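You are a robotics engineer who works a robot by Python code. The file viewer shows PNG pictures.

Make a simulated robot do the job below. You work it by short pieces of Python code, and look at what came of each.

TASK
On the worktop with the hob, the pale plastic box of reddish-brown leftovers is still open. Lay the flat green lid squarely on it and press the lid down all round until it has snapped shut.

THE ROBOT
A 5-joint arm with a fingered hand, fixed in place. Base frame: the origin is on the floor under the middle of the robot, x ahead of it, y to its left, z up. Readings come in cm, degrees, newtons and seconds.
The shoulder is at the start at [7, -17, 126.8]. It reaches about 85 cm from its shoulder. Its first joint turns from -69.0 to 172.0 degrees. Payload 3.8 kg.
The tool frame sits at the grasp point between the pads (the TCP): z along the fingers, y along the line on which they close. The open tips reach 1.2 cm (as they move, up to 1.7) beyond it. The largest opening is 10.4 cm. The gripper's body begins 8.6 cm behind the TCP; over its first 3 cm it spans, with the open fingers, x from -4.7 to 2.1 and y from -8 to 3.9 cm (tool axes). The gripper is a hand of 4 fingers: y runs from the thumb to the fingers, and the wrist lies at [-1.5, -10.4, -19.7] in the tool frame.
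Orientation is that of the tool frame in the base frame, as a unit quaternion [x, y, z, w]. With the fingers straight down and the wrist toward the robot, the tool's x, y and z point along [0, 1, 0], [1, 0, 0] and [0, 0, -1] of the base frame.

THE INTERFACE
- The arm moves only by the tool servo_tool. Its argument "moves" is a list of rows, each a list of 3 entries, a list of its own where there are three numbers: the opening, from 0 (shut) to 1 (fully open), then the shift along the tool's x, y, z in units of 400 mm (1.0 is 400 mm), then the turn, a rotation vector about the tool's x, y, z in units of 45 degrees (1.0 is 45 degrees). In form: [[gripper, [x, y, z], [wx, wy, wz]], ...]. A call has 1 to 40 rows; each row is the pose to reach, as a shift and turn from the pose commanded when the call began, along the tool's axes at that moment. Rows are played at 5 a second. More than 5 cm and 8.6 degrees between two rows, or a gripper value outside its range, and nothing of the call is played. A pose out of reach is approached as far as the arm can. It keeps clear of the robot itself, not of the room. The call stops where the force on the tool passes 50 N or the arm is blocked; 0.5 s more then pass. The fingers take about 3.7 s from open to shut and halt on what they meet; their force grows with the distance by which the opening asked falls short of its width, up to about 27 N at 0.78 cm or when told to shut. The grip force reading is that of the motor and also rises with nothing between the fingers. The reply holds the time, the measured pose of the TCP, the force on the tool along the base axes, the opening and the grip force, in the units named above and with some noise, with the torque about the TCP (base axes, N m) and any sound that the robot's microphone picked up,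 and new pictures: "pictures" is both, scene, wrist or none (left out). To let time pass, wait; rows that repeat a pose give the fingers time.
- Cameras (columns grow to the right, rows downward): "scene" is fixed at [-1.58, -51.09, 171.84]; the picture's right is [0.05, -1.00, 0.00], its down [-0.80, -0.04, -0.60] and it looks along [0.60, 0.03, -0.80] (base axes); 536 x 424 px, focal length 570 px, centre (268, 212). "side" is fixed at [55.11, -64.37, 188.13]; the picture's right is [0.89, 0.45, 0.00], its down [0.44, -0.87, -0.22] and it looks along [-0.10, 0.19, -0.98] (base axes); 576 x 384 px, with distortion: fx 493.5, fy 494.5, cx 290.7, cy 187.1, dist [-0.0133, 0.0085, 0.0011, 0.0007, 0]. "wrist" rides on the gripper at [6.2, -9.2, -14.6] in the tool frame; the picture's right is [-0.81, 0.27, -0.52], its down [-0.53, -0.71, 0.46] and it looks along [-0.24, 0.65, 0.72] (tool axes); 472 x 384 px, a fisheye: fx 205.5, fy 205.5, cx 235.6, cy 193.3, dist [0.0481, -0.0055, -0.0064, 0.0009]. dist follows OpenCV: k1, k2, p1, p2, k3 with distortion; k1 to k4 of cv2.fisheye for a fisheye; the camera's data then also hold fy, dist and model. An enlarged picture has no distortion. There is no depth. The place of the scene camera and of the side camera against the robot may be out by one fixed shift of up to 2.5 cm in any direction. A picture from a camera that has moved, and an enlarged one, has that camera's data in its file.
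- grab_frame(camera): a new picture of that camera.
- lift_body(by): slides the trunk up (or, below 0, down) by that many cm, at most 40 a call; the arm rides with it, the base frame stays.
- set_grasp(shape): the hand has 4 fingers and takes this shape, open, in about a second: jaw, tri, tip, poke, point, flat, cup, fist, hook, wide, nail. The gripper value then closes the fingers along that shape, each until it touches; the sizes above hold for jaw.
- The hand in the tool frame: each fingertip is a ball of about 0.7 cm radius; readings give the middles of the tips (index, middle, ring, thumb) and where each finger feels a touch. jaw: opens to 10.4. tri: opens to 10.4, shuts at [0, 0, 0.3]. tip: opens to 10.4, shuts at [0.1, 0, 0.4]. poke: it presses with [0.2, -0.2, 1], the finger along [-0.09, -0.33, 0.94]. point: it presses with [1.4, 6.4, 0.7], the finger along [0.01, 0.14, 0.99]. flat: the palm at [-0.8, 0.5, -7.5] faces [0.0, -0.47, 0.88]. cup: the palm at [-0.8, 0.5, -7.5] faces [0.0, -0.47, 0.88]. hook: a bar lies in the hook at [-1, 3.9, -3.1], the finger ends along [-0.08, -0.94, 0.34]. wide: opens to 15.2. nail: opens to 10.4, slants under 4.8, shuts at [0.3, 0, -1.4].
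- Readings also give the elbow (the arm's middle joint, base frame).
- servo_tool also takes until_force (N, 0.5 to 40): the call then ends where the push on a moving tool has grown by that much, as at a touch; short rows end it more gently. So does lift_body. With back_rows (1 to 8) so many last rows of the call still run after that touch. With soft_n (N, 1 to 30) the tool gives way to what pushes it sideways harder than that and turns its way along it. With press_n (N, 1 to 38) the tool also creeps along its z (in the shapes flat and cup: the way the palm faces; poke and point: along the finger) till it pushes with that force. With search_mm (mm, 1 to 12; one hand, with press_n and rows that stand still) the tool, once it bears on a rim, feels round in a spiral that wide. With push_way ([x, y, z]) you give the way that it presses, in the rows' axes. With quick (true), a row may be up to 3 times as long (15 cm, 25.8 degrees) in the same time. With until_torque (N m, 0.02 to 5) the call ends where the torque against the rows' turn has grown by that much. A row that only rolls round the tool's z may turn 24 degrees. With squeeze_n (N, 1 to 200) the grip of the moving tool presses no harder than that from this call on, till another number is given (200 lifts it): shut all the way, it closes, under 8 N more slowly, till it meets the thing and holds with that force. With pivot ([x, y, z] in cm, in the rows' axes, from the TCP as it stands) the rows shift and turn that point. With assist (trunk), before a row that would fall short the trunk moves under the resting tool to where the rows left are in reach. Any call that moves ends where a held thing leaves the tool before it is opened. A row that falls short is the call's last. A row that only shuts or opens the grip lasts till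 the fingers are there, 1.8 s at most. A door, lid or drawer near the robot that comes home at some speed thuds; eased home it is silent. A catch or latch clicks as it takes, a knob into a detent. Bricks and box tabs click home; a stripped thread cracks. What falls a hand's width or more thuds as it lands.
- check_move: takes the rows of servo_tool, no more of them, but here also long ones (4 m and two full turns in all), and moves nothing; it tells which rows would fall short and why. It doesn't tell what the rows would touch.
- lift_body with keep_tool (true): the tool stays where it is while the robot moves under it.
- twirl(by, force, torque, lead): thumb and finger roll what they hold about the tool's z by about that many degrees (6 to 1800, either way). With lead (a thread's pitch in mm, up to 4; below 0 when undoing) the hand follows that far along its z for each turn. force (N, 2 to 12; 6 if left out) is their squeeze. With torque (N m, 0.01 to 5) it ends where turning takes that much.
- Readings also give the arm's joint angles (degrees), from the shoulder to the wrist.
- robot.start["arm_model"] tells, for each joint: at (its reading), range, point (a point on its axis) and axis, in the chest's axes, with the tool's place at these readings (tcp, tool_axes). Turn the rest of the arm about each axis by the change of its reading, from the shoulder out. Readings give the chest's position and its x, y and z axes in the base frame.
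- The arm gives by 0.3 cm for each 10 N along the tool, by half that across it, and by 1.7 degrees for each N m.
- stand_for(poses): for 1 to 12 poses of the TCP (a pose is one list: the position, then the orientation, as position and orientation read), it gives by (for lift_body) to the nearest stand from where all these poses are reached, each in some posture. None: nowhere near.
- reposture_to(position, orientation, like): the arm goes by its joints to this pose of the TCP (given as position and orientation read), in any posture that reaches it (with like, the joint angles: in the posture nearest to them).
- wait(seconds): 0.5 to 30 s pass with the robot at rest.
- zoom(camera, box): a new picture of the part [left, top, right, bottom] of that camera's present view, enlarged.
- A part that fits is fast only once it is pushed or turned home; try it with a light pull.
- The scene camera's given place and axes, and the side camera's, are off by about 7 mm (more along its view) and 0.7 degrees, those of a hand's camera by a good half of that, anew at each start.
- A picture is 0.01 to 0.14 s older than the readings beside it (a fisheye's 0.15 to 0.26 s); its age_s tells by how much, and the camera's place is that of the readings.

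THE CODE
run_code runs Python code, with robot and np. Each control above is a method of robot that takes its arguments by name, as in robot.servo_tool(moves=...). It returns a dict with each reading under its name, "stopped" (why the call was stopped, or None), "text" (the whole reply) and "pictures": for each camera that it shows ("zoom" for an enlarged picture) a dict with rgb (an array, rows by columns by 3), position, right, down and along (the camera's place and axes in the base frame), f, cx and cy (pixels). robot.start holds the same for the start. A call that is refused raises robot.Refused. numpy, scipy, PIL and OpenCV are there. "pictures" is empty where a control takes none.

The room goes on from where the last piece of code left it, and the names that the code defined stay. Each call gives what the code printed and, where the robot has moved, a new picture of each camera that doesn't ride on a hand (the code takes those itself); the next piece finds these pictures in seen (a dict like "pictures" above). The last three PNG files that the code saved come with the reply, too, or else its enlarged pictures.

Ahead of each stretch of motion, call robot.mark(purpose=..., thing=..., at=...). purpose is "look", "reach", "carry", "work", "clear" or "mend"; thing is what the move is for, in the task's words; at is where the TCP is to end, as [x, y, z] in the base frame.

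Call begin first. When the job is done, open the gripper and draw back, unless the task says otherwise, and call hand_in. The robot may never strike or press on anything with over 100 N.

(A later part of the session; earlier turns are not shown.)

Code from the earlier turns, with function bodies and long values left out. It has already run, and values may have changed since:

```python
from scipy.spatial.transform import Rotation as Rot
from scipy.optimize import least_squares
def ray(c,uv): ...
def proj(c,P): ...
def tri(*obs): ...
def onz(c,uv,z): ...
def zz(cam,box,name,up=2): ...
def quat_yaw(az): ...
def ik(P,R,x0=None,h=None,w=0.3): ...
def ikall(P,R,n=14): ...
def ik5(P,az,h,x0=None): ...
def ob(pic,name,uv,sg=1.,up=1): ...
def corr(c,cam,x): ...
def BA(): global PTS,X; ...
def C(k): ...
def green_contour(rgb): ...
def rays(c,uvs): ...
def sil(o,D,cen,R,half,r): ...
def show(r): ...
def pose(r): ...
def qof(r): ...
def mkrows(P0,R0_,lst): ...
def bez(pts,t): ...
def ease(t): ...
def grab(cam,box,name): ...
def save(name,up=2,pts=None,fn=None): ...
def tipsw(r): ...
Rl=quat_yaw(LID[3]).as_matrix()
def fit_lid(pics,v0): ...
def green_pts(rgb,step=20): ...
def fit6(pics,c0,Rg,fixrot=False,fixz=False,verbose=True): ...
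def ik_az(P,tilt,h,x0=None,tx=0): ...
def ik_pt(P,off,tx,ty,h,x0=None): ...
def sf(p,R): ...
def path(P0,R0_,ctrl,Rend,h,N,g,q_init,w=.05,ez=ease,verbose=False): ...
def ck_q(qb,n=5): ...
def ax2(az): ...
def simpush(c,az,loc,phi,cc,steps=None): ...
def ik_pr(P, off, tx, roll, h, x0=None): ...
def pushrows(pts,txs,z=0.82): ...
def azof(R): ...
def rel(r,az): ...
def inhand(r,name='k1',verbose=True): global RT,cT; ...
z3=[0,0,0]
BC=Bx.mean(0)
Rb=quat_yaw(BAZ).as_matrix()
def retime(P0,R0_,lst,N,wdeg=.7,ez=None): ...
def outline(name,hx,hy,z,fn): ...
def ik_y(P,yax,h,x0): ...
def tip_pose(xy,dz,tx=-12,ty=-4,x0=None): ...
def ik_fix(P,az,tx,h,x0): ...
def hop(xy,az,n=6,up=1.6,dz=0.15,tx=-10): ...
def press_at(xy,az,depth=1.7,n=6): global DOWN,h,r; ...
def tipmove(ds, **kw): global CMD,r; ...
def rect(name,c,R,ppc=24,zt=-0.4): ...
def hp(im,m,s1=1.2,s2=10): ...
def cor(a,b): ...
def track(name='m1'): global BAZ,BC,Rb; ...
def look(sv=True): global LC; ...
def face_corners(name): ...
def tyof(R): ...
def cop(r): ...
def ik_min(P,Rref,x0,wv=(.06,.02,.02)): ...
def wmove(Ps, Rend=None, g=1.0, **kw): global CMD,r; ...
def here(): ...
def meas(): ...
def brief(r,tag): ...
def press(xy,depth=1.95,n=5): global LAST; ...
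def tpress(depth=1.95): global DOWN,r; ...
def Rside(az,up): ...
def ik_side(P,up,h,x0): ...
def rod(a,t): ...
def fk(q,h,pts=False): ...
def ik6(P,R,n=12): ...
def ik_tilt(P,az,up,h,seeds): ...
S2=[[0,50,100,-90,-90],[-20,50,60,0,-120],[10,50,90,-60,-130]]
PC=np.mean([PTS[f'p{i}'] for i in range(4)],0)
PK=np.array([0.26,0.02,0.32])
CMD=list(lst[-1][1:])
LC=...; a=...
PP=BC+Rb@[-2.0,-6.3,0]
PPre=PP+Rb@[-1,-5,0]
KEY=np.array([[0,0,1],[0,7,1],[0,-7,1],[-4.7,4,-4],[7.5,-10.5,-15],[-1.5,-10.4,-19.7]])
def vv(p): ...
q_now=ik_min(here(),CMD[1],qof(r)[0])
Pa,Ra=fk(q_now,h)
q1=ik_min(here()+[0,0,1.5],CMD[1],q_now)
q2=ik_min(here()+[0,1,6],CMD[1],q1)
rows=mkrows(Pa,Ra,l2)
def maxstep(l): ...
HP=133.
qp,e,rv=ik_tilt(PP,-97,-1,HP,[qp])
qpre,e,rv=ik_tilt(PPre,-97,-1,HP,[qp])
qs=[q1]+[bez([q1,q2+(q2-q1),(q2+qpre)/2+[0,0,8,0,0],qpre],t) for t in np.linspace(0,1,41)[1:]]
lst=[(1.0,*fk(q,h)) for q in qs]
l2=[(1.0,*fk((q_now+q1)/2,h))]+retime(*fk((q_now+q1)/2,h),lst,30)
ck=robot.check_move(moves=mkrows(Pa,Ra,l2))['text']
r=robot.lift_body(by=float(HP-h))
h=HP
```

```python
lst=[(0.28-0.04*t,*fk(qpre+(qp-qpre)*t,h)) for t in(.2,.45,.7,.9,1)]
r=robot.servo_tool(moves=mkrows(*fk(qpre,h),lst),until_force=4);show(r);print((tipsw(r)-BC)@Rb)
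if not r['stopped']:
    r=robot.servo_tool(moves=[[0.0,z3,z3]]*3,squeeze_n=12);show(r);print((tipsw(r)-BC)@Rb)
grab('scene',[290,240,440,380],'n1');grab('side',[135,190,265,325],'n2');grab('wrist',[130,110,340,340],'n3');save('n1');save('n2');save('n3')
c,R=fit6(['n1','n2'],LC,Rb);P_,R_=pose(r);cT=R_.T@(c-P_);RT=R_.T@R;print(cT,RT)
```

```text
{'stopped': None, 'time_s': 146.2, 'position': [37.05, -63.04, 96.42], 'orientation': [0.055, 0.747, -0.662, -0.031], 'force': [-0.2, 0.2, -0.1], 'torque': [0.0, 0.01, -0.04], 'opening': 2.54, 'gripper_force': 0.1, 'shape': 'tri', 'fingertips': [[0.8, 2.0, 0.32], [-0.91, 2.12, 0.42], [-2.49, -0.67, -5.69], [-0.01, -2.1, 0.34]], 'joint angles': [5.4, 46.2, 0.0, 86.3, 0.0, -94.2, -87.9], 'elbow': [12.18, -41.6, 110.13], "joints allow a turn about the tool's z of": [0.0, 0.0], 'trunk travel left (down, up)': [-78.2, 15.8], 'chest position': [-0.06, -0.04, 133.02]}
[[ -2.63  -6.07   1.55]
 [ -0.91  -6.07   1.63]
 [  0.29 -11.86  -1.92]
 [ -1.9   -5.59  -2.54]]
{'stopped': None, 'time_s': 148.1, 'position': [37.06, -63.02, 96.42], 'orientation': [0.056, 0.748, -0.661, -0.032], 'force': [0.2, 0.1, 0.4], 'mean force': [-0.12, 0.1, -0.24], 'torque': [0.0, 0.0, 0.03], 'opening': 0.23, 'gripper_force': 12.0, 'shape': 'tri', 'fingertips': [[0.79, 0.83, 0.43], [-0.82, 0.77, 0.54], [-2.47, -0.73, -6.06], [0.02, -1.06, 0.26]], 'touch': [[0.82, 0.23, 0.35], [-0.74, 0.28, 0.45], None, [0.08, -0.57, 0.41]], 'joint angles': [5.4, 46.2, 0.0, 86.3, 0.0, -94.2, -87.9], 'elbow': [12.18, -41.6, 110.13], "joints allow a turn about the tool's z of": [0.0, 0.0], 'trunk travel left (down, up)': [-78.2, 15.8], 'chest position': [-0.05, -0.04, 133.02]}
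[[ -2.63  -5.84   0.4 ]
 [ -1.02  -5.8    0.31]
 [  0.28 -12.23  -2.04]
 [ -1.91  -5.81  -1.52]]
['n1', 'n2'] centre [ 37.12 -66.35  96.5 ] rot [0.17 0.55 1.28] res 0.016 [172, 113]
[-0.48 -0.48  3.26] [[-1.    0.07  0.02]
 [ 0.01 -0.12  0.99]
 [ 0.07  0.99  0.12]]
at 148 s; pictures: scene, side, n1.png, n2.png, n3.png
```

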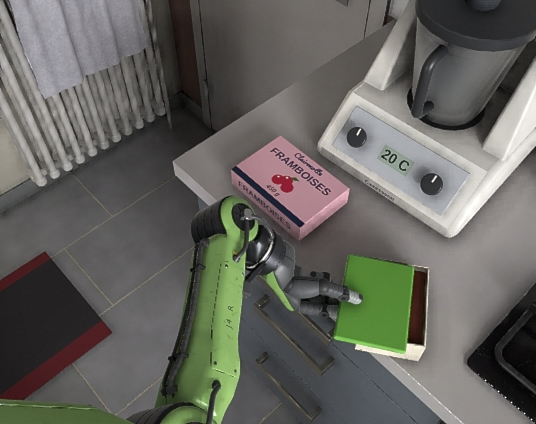

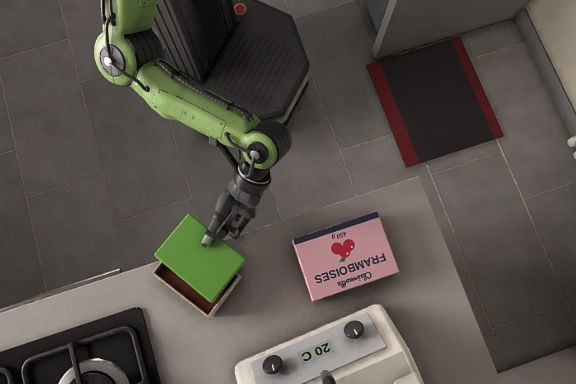

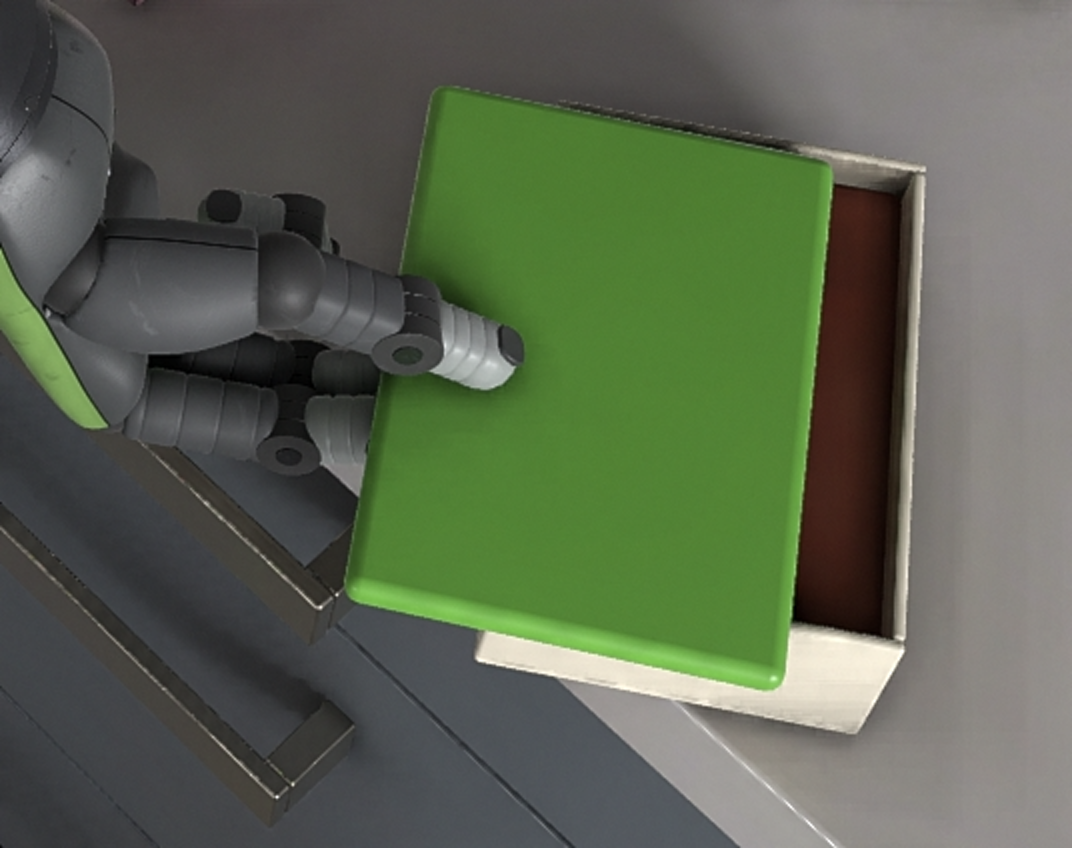

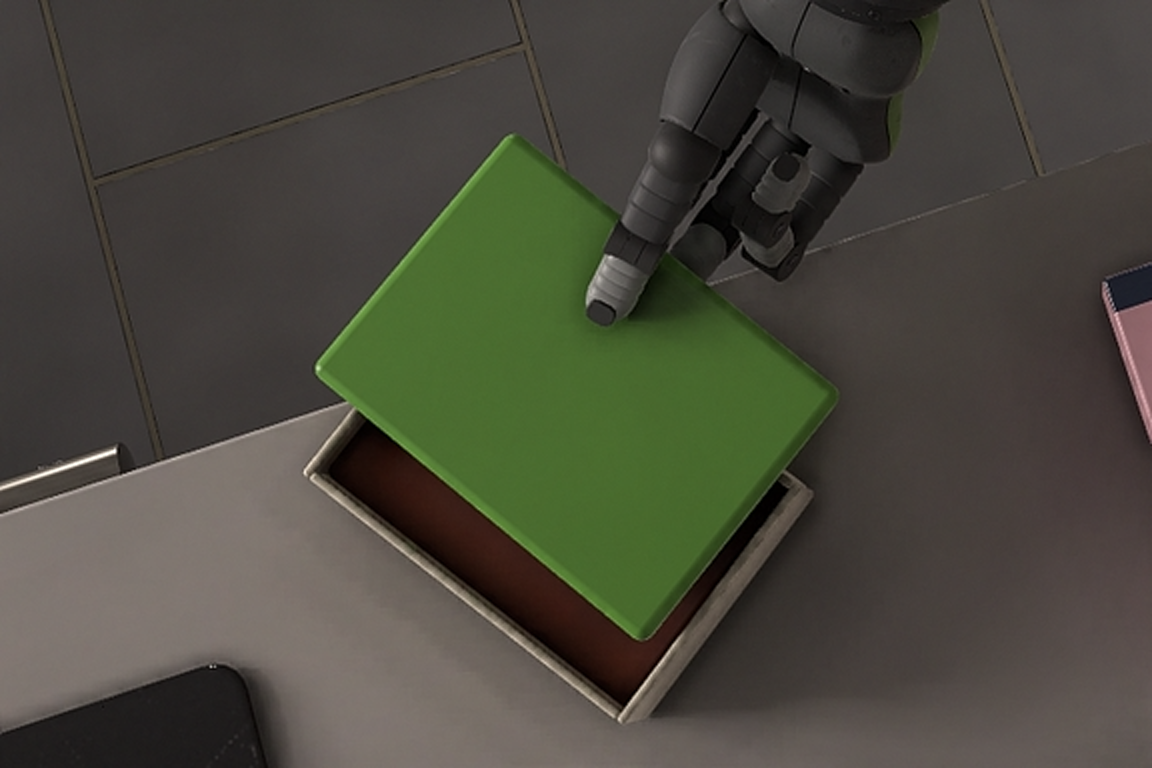

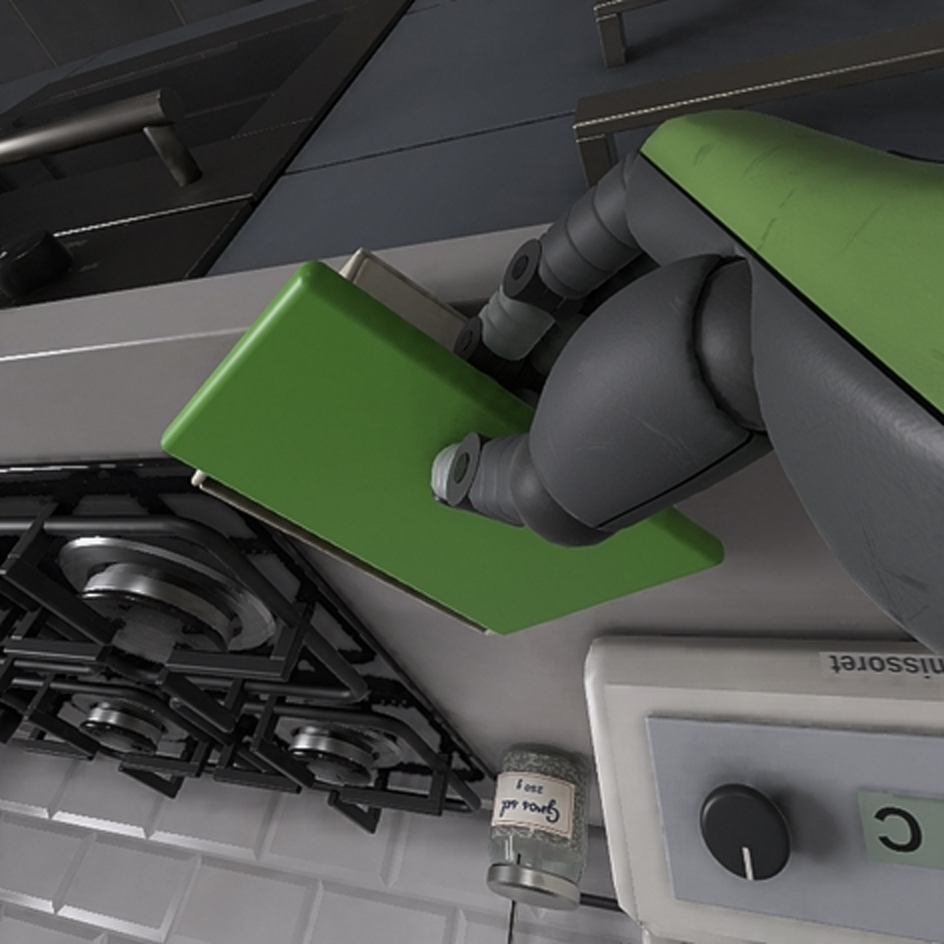

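```python
r=robot.lift_body(by=3);show(r);h=136.
grab('scene',[290,225,440,365],'n1');grab('side',[135,190,265,325],'n2');save('n1');save('n2')
P_,R_=pose(r);c,R=fit6(['n1','n2'],P_+R_@cT,Rot.from_matrix(R_@RT).as_matrix());cT=R_.T@(c-P_);RT=R_.T@R;print(cT,RT)
```

```text
{'stopped': None, 'time_s': 149.2, 'position': [37.1, -63.01, 99.27], 'orientation': [0.055, 0.748, -0.661, -0.032], 'force': [-0.5, -0.8, -0.2], 'torque': [0.01, 0.0, 0.0], 'opening': 0.25, 'gripper_force': 12.2, 'shape': 'tri', 'fingertips': [[0.84, 0.78, 0.38], [-0.89, 0.61, 0.39], [-2.52, -0.53, -6.5], [0.09, -1.15, 0.31]], 'touch': [[0.88, 0.29, 0.27], [-0.91, 0.23, 0.44], None, [0.1, -0.56, 0.39]], 'joint angles': [5.4, 46.2, 0.0, 86.4, 0.0, -94.2, -87.9], 'elbow': [11.74, -41.57, 112.57], 'trunk travel left (down, up)': [-81.2, 12.8], 'chest position': [0.09, -0.09, 135.89]}
['n1', 'n2'] centre [ 37.12 -66.35  99.28] rot [ 3.52  2.63 -0.79] res 0.012 [179, 110]
[-0.43 -0.41  3.28] [[-1.    0.05 -0.03]
 [-0.04 -0.06  1.  ]
 [ 0.05  1.    0.06]]
at 149 s; pictures: scene, side, n1.png, n2.png
```

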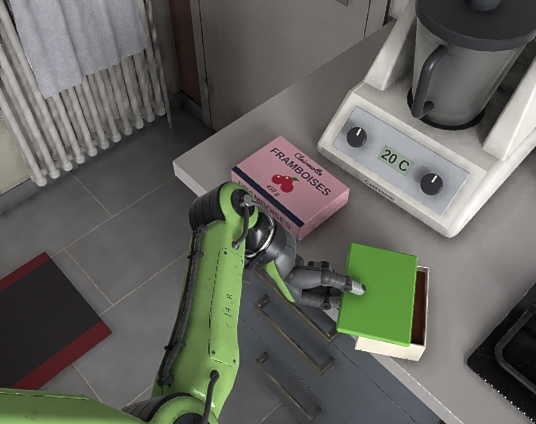

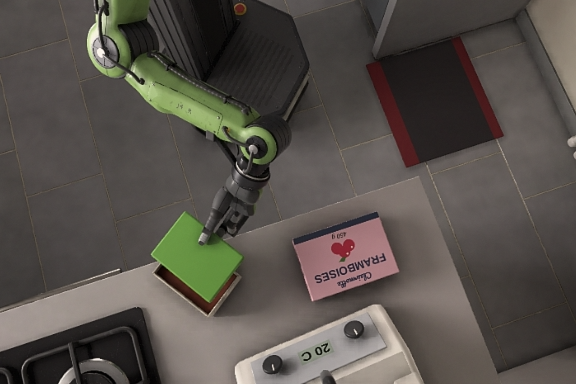

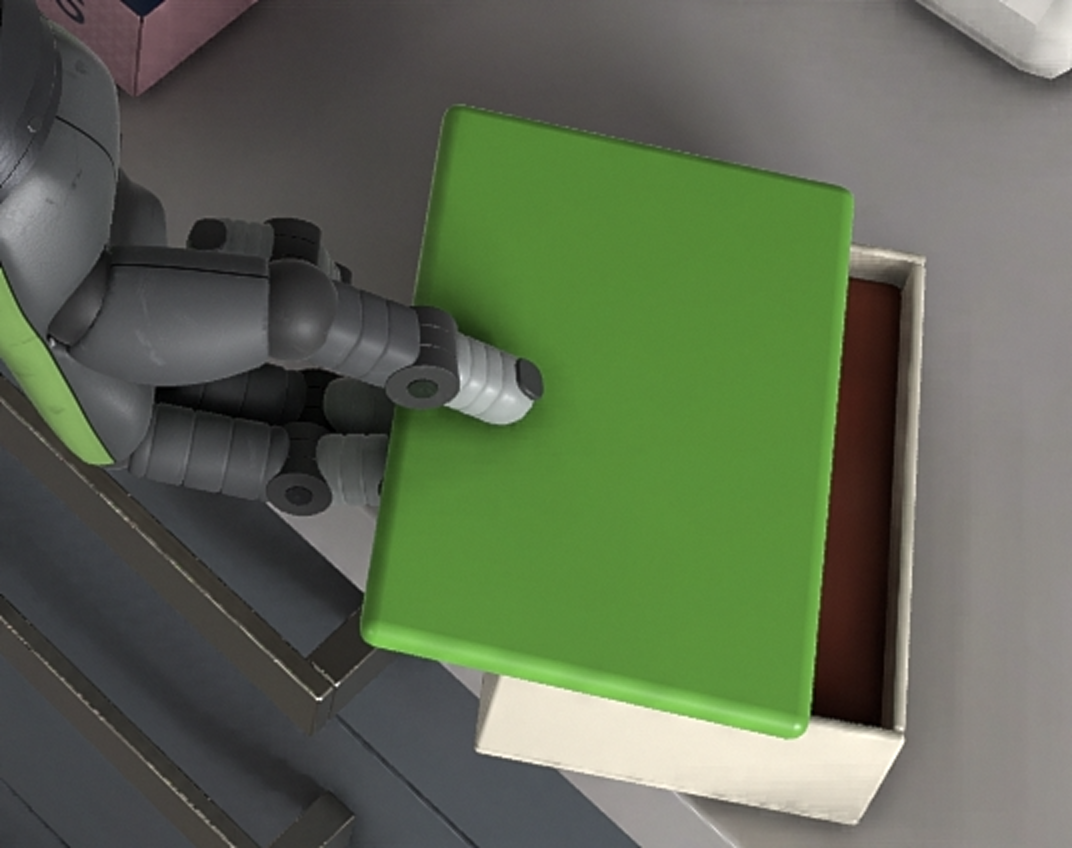

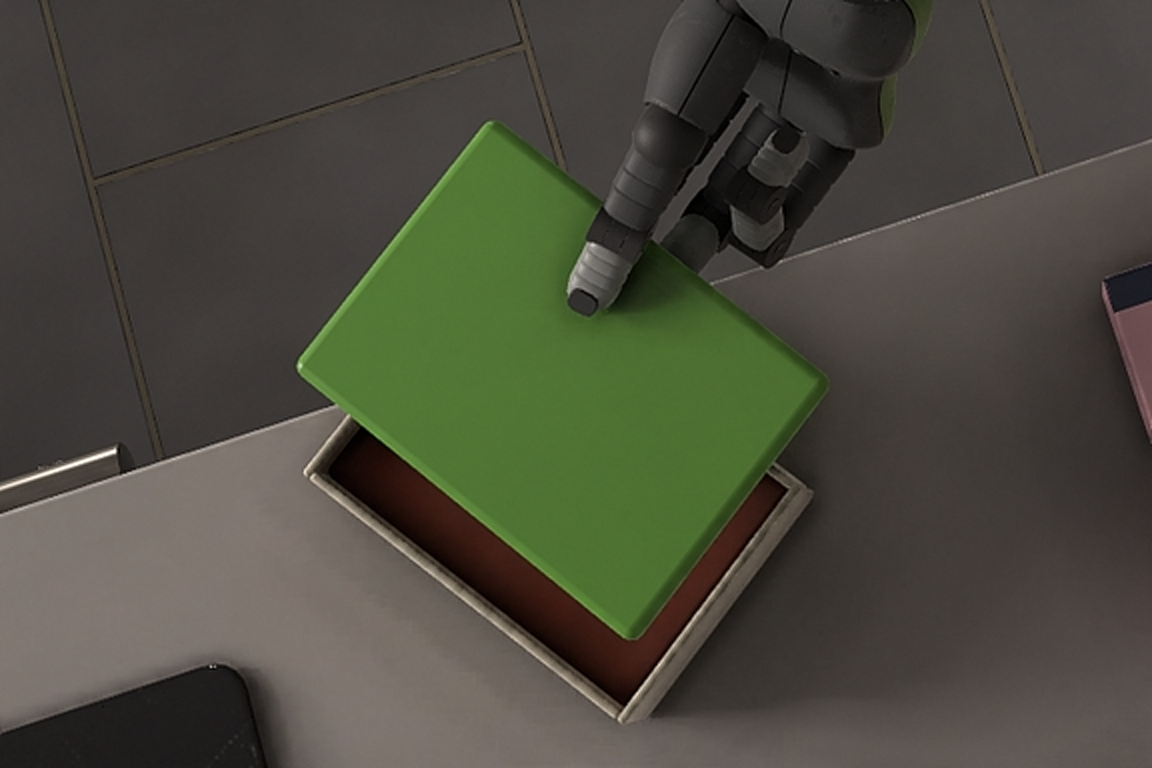

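```python
RT=Rot.from_matrix(RT@np.diag([-1,1,-1])).as_matrix()
def ik_edge(Pe,slope,x0):
    def f(v):
        p,R=fk(v[:5],h);Rd=(quat_yaw(v[5])*Rot.from_rotvec(np.radians([slope,0,0]))).as_matrix()
        return np.r_[p+R@(cT+RT@[0,4.65,0])-Pe,12*(R@RT-Rd).ravel()]
    o=least_squares(f,x0);return o.x,o.cost
for sl_ in(55,60,65):print(ik_edge(PC+Rl@[0,1.0,-1.6],sl_,[10,44,90,-45,48,-30]))
vend,_=ik_edge(PC+Rl@[0.5,0.9,-1.6],60,[10,44,90,-45,48,-30]);qe=vend[:5]
print(ik_pt(PC+Rl@[0,-3.8,-.8],np.zeros(3),-1,1,143.,[35,30,40,-50,30,-38])[:2])
COR=np.array([[a,b,0] for a in(-7,7) for b in(-5,5)])
Pa,Ra=fk(qp,h);pe,Re=fk(qe,h);lst=[];qq=qp.copy()
for t in np.linspace(0,1,41)[1:]:
    P=bez([Pa,Pa+[1,0,10],pe+[-4,-1,7],pe],t);u=t*t*(3-2*t);qr=qp+(qe-qp)*u
    qq=least_squares(lambda q:np.r_[fk(q,h)[0]-P,.05*(q[3]-qr[3]),.05*(q[4]-qr[4])],qq).x;lst.append((0.0,*fk(qq,h)))
l2=retime(Pa,Ra,lst,34)
for g,p,R in l2[::2]:
    K=(COR@RT.T+cT)@R.T+p;H_=KEY[[3,4,5]]@R.T+p;print(p,'lid lowest',K[:,2].min().round(1),'v',vv(K).max().round(1),'hand',H_[:,2].min().round(1),vv(H_).max().round(1))
rows=mkrows(Pa,Ra,l2);print(maxstep(l2),robot.check_move(moves=rows)['text'])
```

```text
(array([ -0.76,  52.38,  87.32, -20.05,  51.11, -17.28]), np.float64(2.873143797734757e-26))
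(array([  5.82,  47.23,  90.35, -37.92,  46.89, -27.16]), np.float64(1.9221532372002346e-28))
(array([ 12.68,  43.03,  89.4 , -50.07,  43.01, -34.21]), np.float64(3.342017041077812e-28))
(array([ 29.03,  30.05,  55.79, -59.68,  46.94, -55.52]), np.float64(4.2899567029721087e-14))
[ 37.01 -62.9   99.88] lid lowest 99.2 v 11.1 hand 96.5 1.1
[ 37.44 -62.74 101.61] lid lowest 100.9 v 11.3 hand 98.3 1.2
[ 38.56 -62.19 103.65] lid lowest 102.2 v 11.6 hand 100.9 1.7
[ 40.02 -61.4  105.19] lid lowest 102.6 v 11.7 hand 103.5 2.4
[ 41.51 -60.59 106.23] lid lowest 102.3 v 11.7 hand 105.8 3.0
[ 43.02 -59.75 106.97] lid lowest 101.6 v 11.8 hand 107.9 3.5
[ 44.53 -58.9  107.49] lid lowest 100.8 v 11.9 hand 109.8 4.0
[ 46.06 -58.05 107.85] lid lowest 99.9 v 12.1 hand 109.5 4.4
[ 47.58 -57.21 108.05] lid lowest 99.2 v 12.3 hand 109.1 4.8
[ 49.09 -56.38 108.11] lid lowest 98.5 v 12.7 hand 108.9 5.3
[ 50.58 -55.58 108.03] lid lowest 98.0 v 13.0 hand 109.0 5.8
[ 52.04 -54.8  107.82] lid lowest 97.7 v 13.3 hand 109.2 6.4
[ 53.49 -54.04 107.46] lid lowest 97.6 v 13.5 hand 109.5 7.1
[ 54.93 -53.32 106.92] lid lowest 97.5 v 13.7 hand 109.9 7.9
[ 56.42 -52.61 106.09] lid lowest 97.5 v 13.7 hand 110.2 8.7
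[ 57.74 -52.05 104.99] lid lowest 97.2 v 13.7 hand 110.3 9.4
[ 58.57 -51.77 103.94] lid lowest 96.6 v 13.7 hand 109.8 9.8
(np.float64(5.535659484148816), np.float64(1.2336234804684278)) every row is in reach
fingertips at the last pose, as now bent (base frame): [[60.0, -51.2, 103.5], [59.1, -52.8, 103.6], [54.2, -51.8, 108.8], [58.1, -51.3, 102.6]]
at 149 s; pictures: scene, side
```

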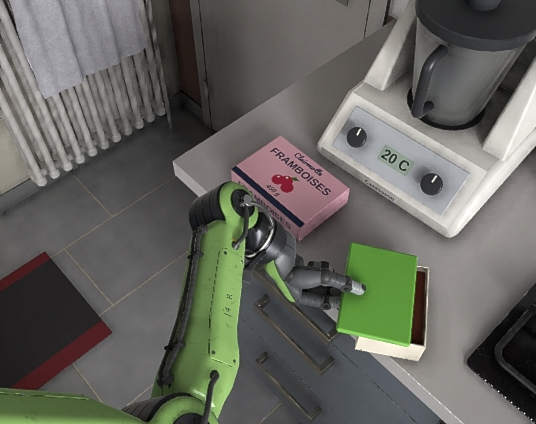

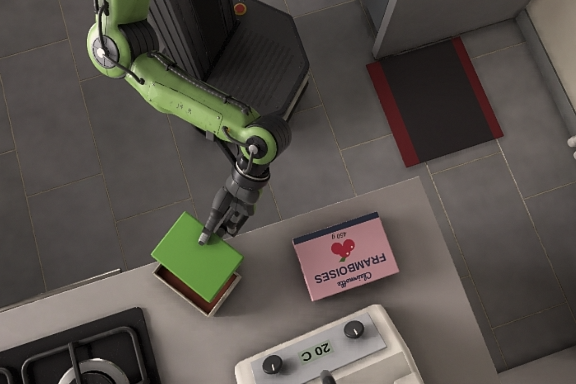

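```python
robot.mark(purpose='mend',thing='flat green lid',at=list(map(float,pe)))
r=robot.servo_tool(moves=rows);show(r);CMD=list(l2[-1][1:])
def lookp(guess=None,sv=True):
    grab('scene',[205,105,365,245],'n1');grab('side',[280,180,410,310],'n2');grab('wrist',[110,130,330,350],'n3')
    if sv:save('n1');save('n2');save('n3')
    P_,R_=pose(r)
    g=guess or (P_+R_@cT,Rot.from_matrix(R_@RT).as_matrix())
    c,R=fit6(['n1','n2','n3'],*g);print('lid on pink',(c-PC)@Rl,'az',azof(R),tyof(R),'far corners',[((c+R@[a,4.65,0]-PC)@Rl) for a in(-6.65,6.65)]);return c,R
c,R=lookp();P_,R_=pose(r);cT=R_.T@(c-P_);RT=R_.T@R;print(cT,RT)
```

```text
{'stopped': None, 'time_s': 156.2, 'position': [58.75, -51.49, 103.39], 'orientation': [0.809, 0.51, 0.126, 0.262], 'force': [0.7, 0.0, -0.1], 'torque': [-0.01, 0.0, -0.03], 'opening': 0.34, 'gripper_force': 11.7, 'shape': 'tri', 'fingertips': [[0.84, 0.78, 0.38], [-0.89, 0.61, 0.39], [-2.49, -0.45, -6.62], [0.07, -1.21, 0.39]], 'touch': [[0.9, 0.28, 0.21], [-0.86, 0.15, 0.3], None, [0.0, -0.63, 0.28]], 'joint angles': [6.1, 46.5, 0.0, 90.5, 0.0, -37.9, 46.0], 'elbow': [12.5, -41.65, 113.04], "joints allow a turn about the tool's z of": [0.0, 0.0], 'trunk travel left (down, up)': [-81.2, 12.8], 'chest position': [0.07, -0.04, 135.89]}
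['n1', 'n2', 'n3'] centre [ 59.74 -52.8  100.58] rot [0.97 1.12 0.12] res 0.014 [25, 34, 60]
lid on pink [-0.15 -1.44 -5.48] az -27.03537610065519 [60.93  0.78  0.46] far corners [array([-5.82,  2.65, -1.37]), array([ 6.89, -1.24, -1.46])]
[-0.55 -0.35  3.19] [[ 1.    0.05  0.05]
 [ 0.06 -0.08 -1.  ]
 [-0.05  1.   -0.08]]
at 156 s; pictures: scene, side, n1.png, n2.png, n3.png
```

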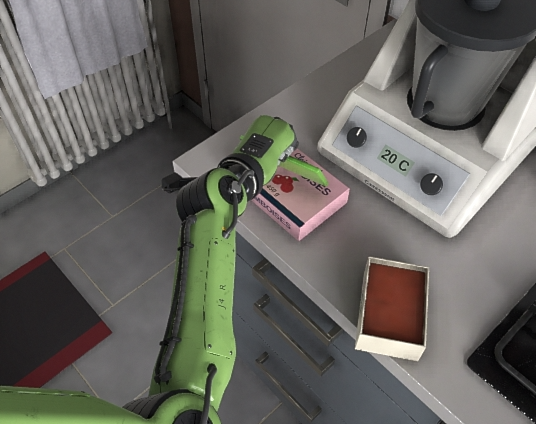

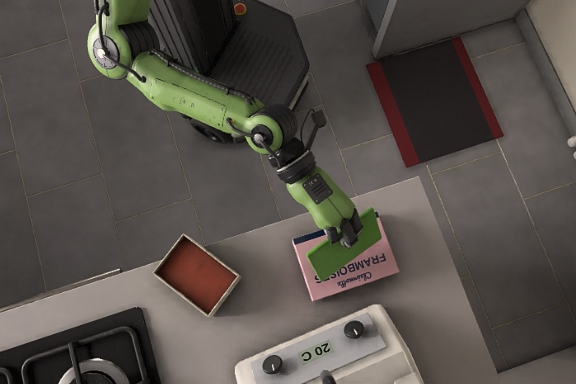

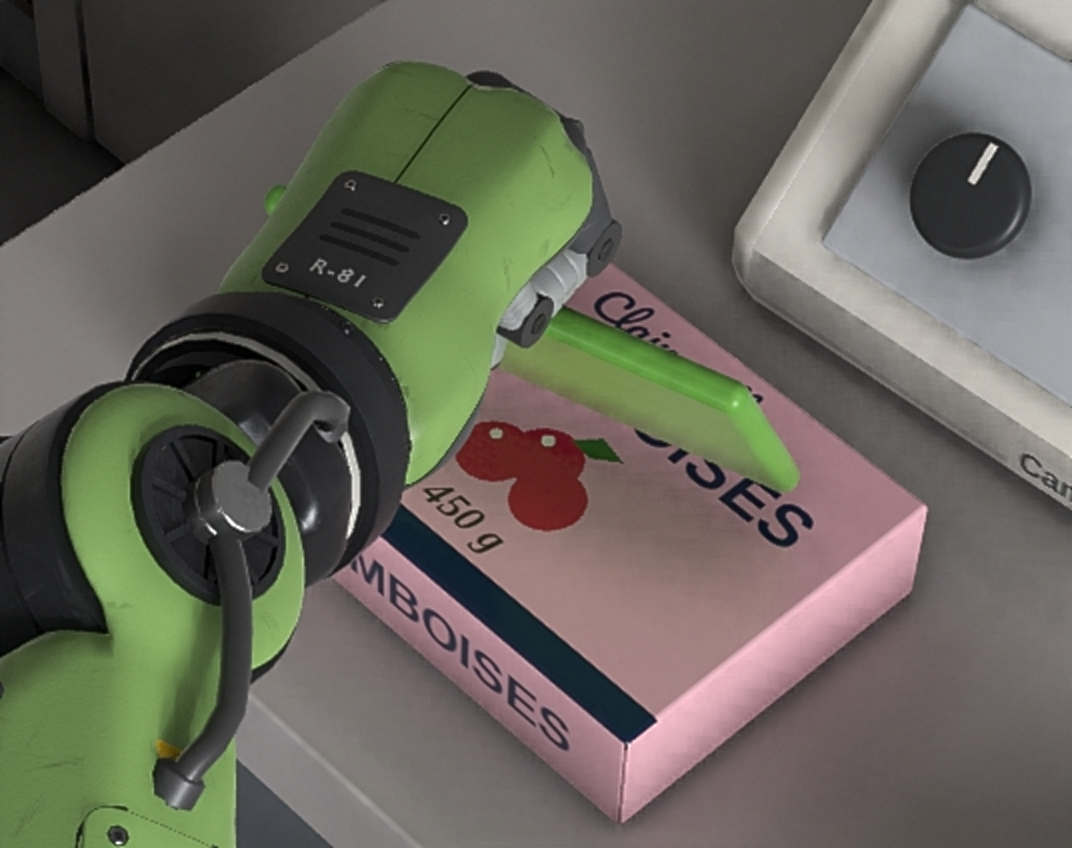

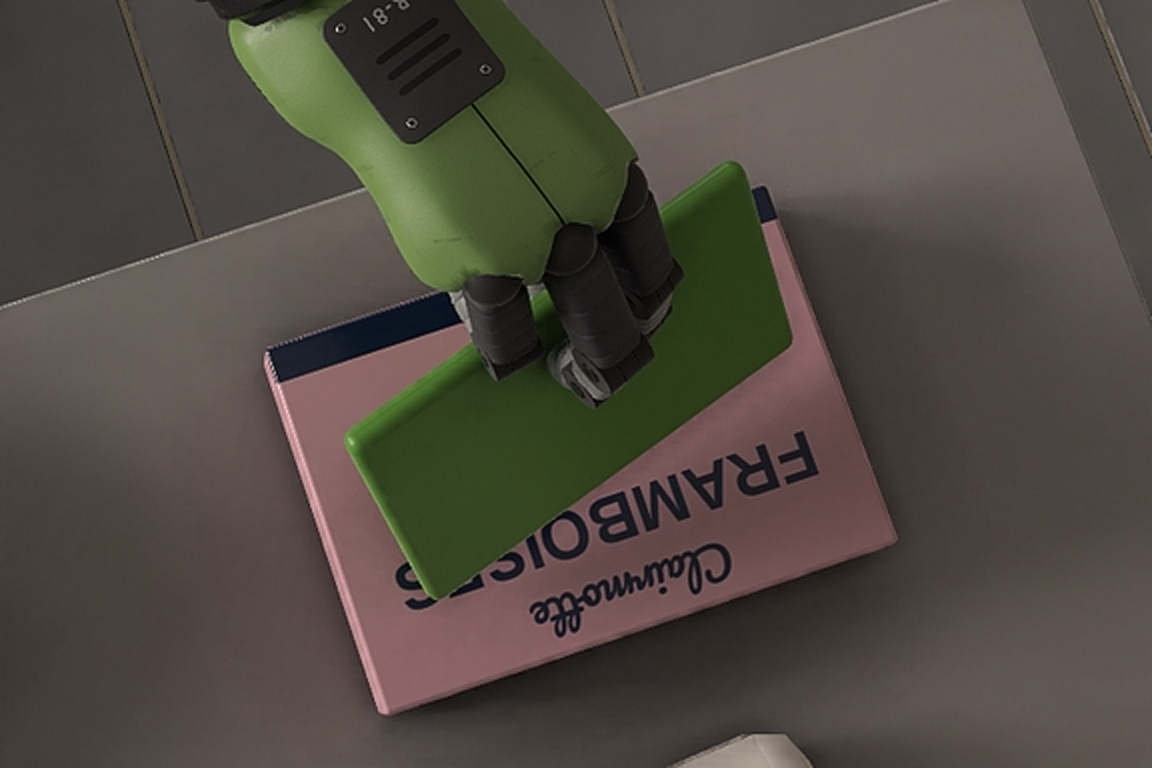

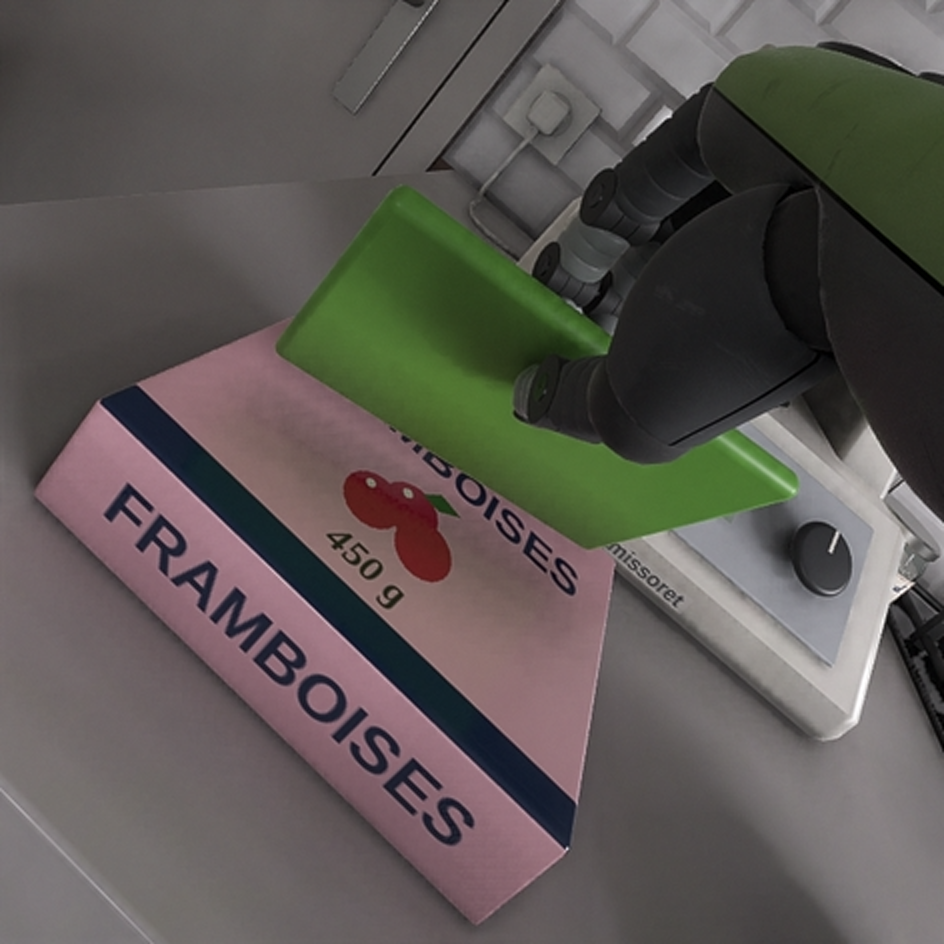

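```python
LAZ=azof(R);Rq=quat_yaw(LAZ).as_matrix();E=c+R@[0,4.65,0]
def thumb_off(g):return np.array([0,-max(1.2,(g*10.4+1.5)/2),0.33])
xo=((CMD[0]+CMD[1]@thumb_off(0))-E)@Rq[:,0]
th0=(P_+R_@thumb_off(0)-c)@R;print(th0)
bias=CMD[0]-P_
E1=E.copy();E1[2]=95.1+.5
def thumb_at(th):return E1+Rq@Rot.from_rotvec(np.radians([th,0,0])).as_matrix()@[th0[0],th0[1]-4.65,th0[2]]+bias
def thumb_rows(seq,Rref):
    global PK
    q=qof(r)[0];lst=[]
    for g,P in seq:
        PK=thumb_off(g);q=ik_min(P,Rref,q,(.02,.02,.02));lst.append((g,*fk(q,h)))
    return lst
RA=CMD[1]
l1=thumb_rows([(0,thumb_at(61)+[0,0,.4]),(0,thumb_at(60)),(0,thumb_at(58))],RA)
r=robot.servo_tool(moves=mkrows(*CMD,l1));show(r);CMD=list(l1[-1][1:])
l1=thumb_rows([(.15,thumb_at(55)),(.18,thumb_at(52)),(.2,thumb_at(48)),(.22,thumb_at(43)),(.25,thumb_at(38)),(.28,thumb_at(33)),(.3,thumb_at(29)),(.3,thumb_at(27))],RA)
rows=mkrows(*CMD,l1);ck=robot.check_move(moves=rows)['text'];assert ck.startswith('every'),ck
r=robot.servo_tool(moves=rows);show(r);CMD=list(l1[-1][1:]) if not r['stopped'] else list(pose(r));print(tyof(pose(r)[1]),azof(pose(r)[1]))
Rg=Rq@Rot.from_rotvec(np.radians([28,0,0])).as_matrix()
c,R=lookp((E1-Rg@[0,4.65,0],Rg))
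```

```text
[ 0.63 -2.75  1.1 ]
{'stopped': None, 'time_s': 157.3, 'position': [58.49, -51.49, 102.24], 'orientation': [0.809, 0.514, 0.124, 0.257], 'force': [-1.1, -1.2, 1.7], 'torque': [-0.03, -0.01, 0.02], 'opening': 0.35, 'gripper_force': 12.2, 'shape': 'tri', 'fingertips': [[0.84, 0.78, 0.38], [-0.84, 0.58, 0.41], [-2.49, -0.45, -6.62], [0.07, -1.21, 0.39]], 'touch': [[0.85, 0.35, 0.42], [-0.84, 0.16, 0.33], None, [-0.01, -0.69, 0.26]], 'joint angles': [5.6, 45.9, 0.0, 89.7, 0.0, -37.0, 45.6], 'elbow': [12.23, -41.16, 112.71], "joints allow a turn about the tool's z of": [0.0, 0.0], 'trunk travel left (down, up)': [-81.2, 12.8], 'chest position': [0.03, -0.06, 135.84]}
{'stopped': None, 'time_s': 159.3, 'position': [57.51, -50.95, 99.49], 'orientation': [0.807, 0.524, 0.123, 0.243], 'force': [-0.6, 1.4, -0.5], 'torque': [0.01, 0.03, -0.01], 'opening': 3.17, 'gripper_force': 0.1, 'shape': 'tri', 'fingertips': [[0.9, 2.27, 0.36], [-0.9, 2.31, 0.35], [-2.45, -0.63, -5.64], [0.05, -2.36, 0.33]], 'joint angles': [3.3, 44.8, 0.0, 88.3, 0.0, -34.1, 45.7], 'elbow': [10.94, -41.0, 112.33], "joints allow a turn about the tool's z of": [0.0, 0.0], 'trunk travel left (down, up)': [-81.2, 12.8], 'chest position': [0.04, -0.08, 135.84]}
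[-31.39  -3.68   1.03] -22.946462909379708
['n1', 'n2', 'n3'] centre [ 58.73 -52.5   97.74] rot [-1.13  0.61  0.38] res 0.012 [49, 100, 69]
lid on pink [-0.66 -2.37 -2.64] az -27.468391223609682 [26.87  0.4   0.1 ] far corners [array([-5.77,  3.55, -0.5 ]), array([ 6.94, -0.38, -0.58])]
at 159 s; pictures: scene, side, n1.png, n2.png, n3.png
```

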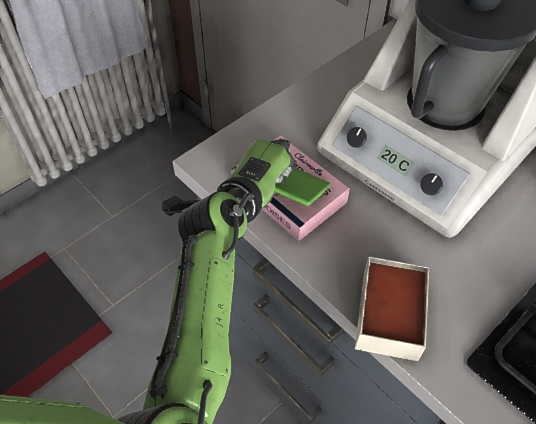

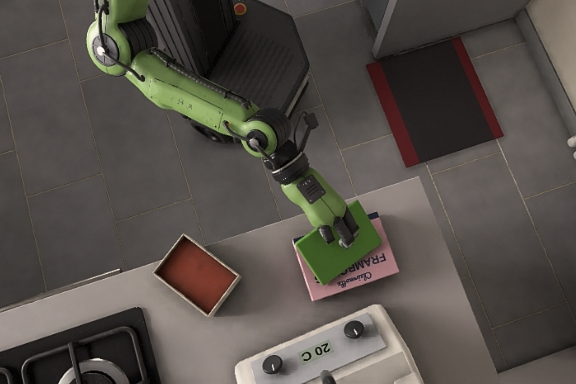

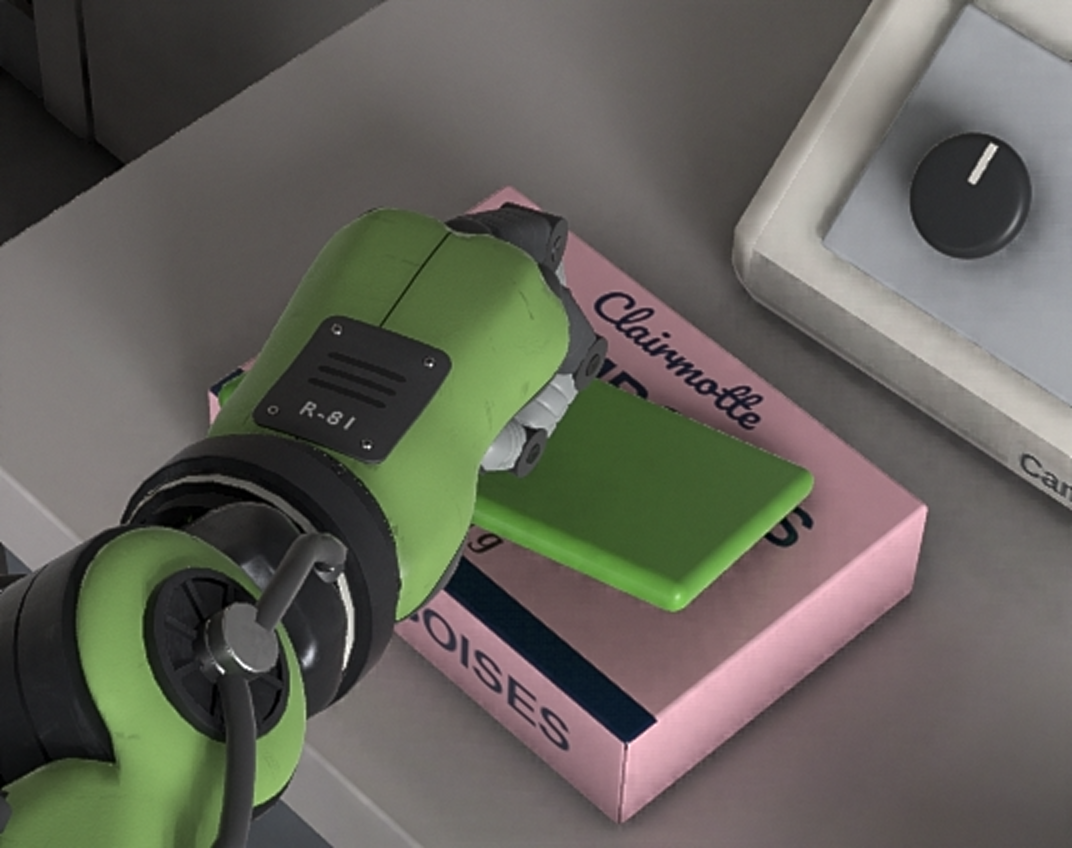

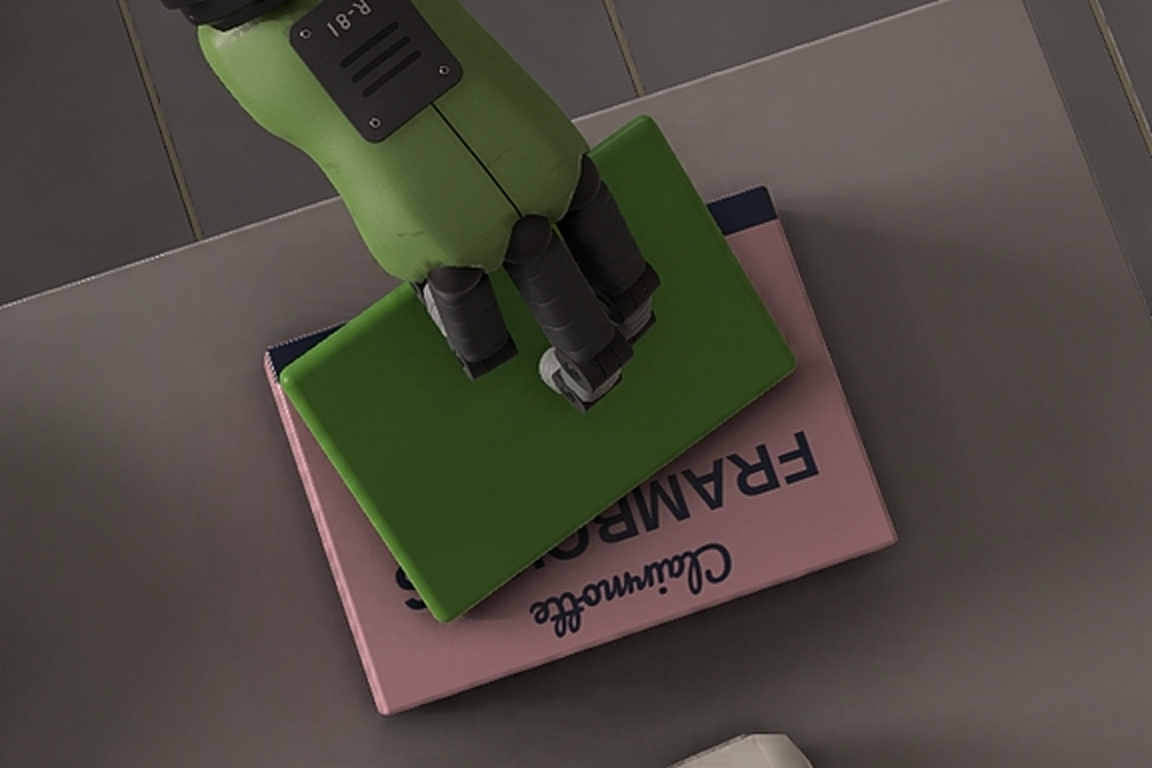

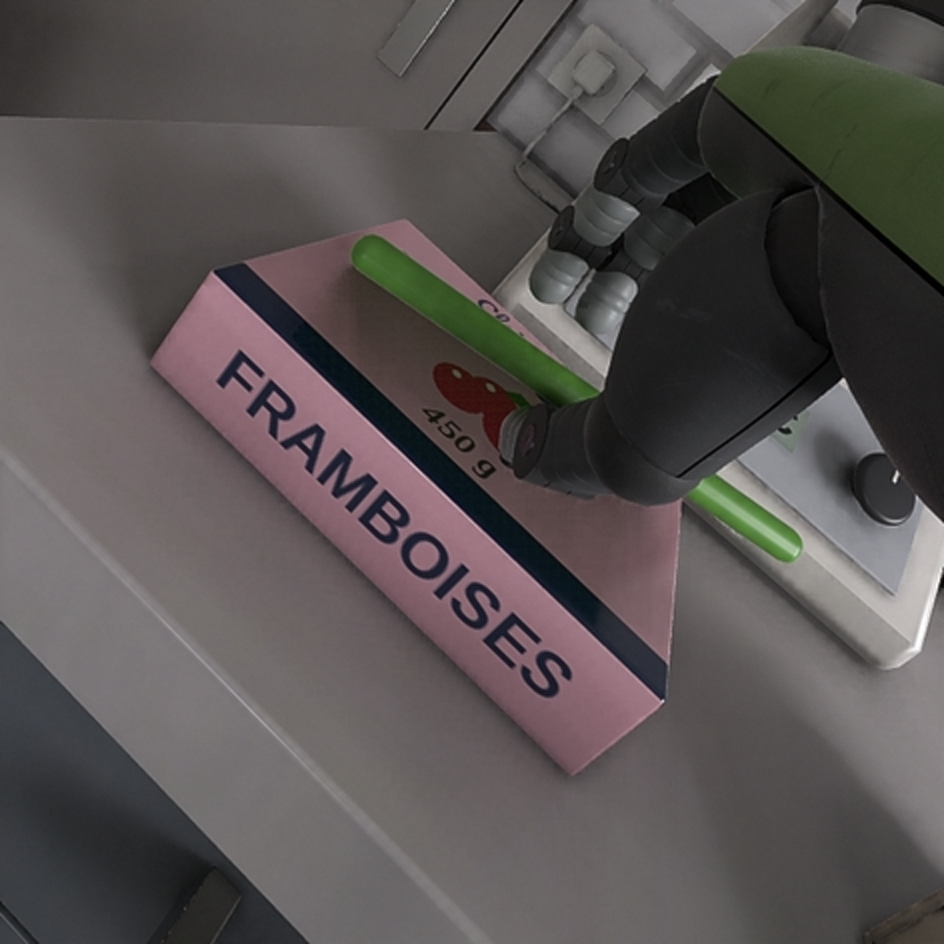

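```python
tnow=(CMD[0]+CMD[1]@thumb_off(.3));tm=(tipsw(r)[3]-PC)@Rl;print(tm)
def tp(x,y,z):return tnow+Rl@(np.array([x,y,z])-tm)
x0_=tm[0]
l1=thumb_rows([(.33,tp(x0_-.1,-6.1,-2.4)),(.36,tp(x0_-.2,-6.55,-1.7)),(.4,tp(x0_-.3,-6.9,-1.0)),(.44,tp(x0_-.35,-7.05,-.3)),(.48,tp(x0_-.35,-7.1,.4)),(.52,tp(x0_-.35,-7.1,1.0)),(.55,tp(x0_-.35,-7.2,1.5)),(.55,tp(x0_-.35,-7.8,1.6)),(.55,tp(x0_-.35,-8.8,1.4))],CMD[1])
rows=mkrows(*CMD,l1);ck=robot.check_move(moves=rows)['text'];assert ck.startswith('every'),ck
r=robot.servo_tool(moves=rows,until_force=5);show(r);CMD=list(l1[-1][1:]) if not r['stopped'] else list(pose(r));print((tipsw(r)-PC)@Rl)
c,R=lookp((PC+Rl@[-.9,-3.1,-.4],Rq))
```

```text
[-1.07 -6.05 -2.88]
{'stopped': None, 'time_s': 162.2, 'position': [56.31, -49.7, 95.82], 'orientation': [0.807, 0.533, 0.123, 0.223], 'force': [-0.2, 0.4, -0.6], 'torque': [-0.01, -0.05, 0.01], 'opening': 5.61, 'gripper_force': 0.0, 'shape': 'tri', 'fingertips': [[0.9, 3.52, 0.36], [-0.87, 3.47, 0.41], [-2.45, -0.63, -5.64], [0.04, -3.78, 0.27]], 'joint angles': [1.4, 42.2, 0.0, 86.2, 0.0, -30.9, 44.7], 'elbow': [10.26, -39.93, 110.62], "joints allow a turn about the tool's z of": [0.0, 0.0], 'trunk travel left (down, up)': [-81.2, 12.8], 'chest position': [0.02, -0.08, 135.84]}
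[[ 1.68 -3.38 -2.1 ]
 [ 0.03 -2.76 -2.1 ]
 [-3.69 -8.34 -5.42]
 [-1.55 -8.99  1.37]]
['n1', 'n2', 'n3'] centre [ 58.37 -52.31  95.55] rot [0.74 0.25 0.87] res 0.011 [86, 106, 46]
lid on pink [-0.77 -2.76 -0.45] az -27.906826633071933 [0.74 0.24 0.  ] far corners [array([-5.78,  3.62, -0.36]), array([ 6.94, -0.25, -0.41])]
at 162 s; pictures: scene, side, n1.png, n2.png, n3.png
```

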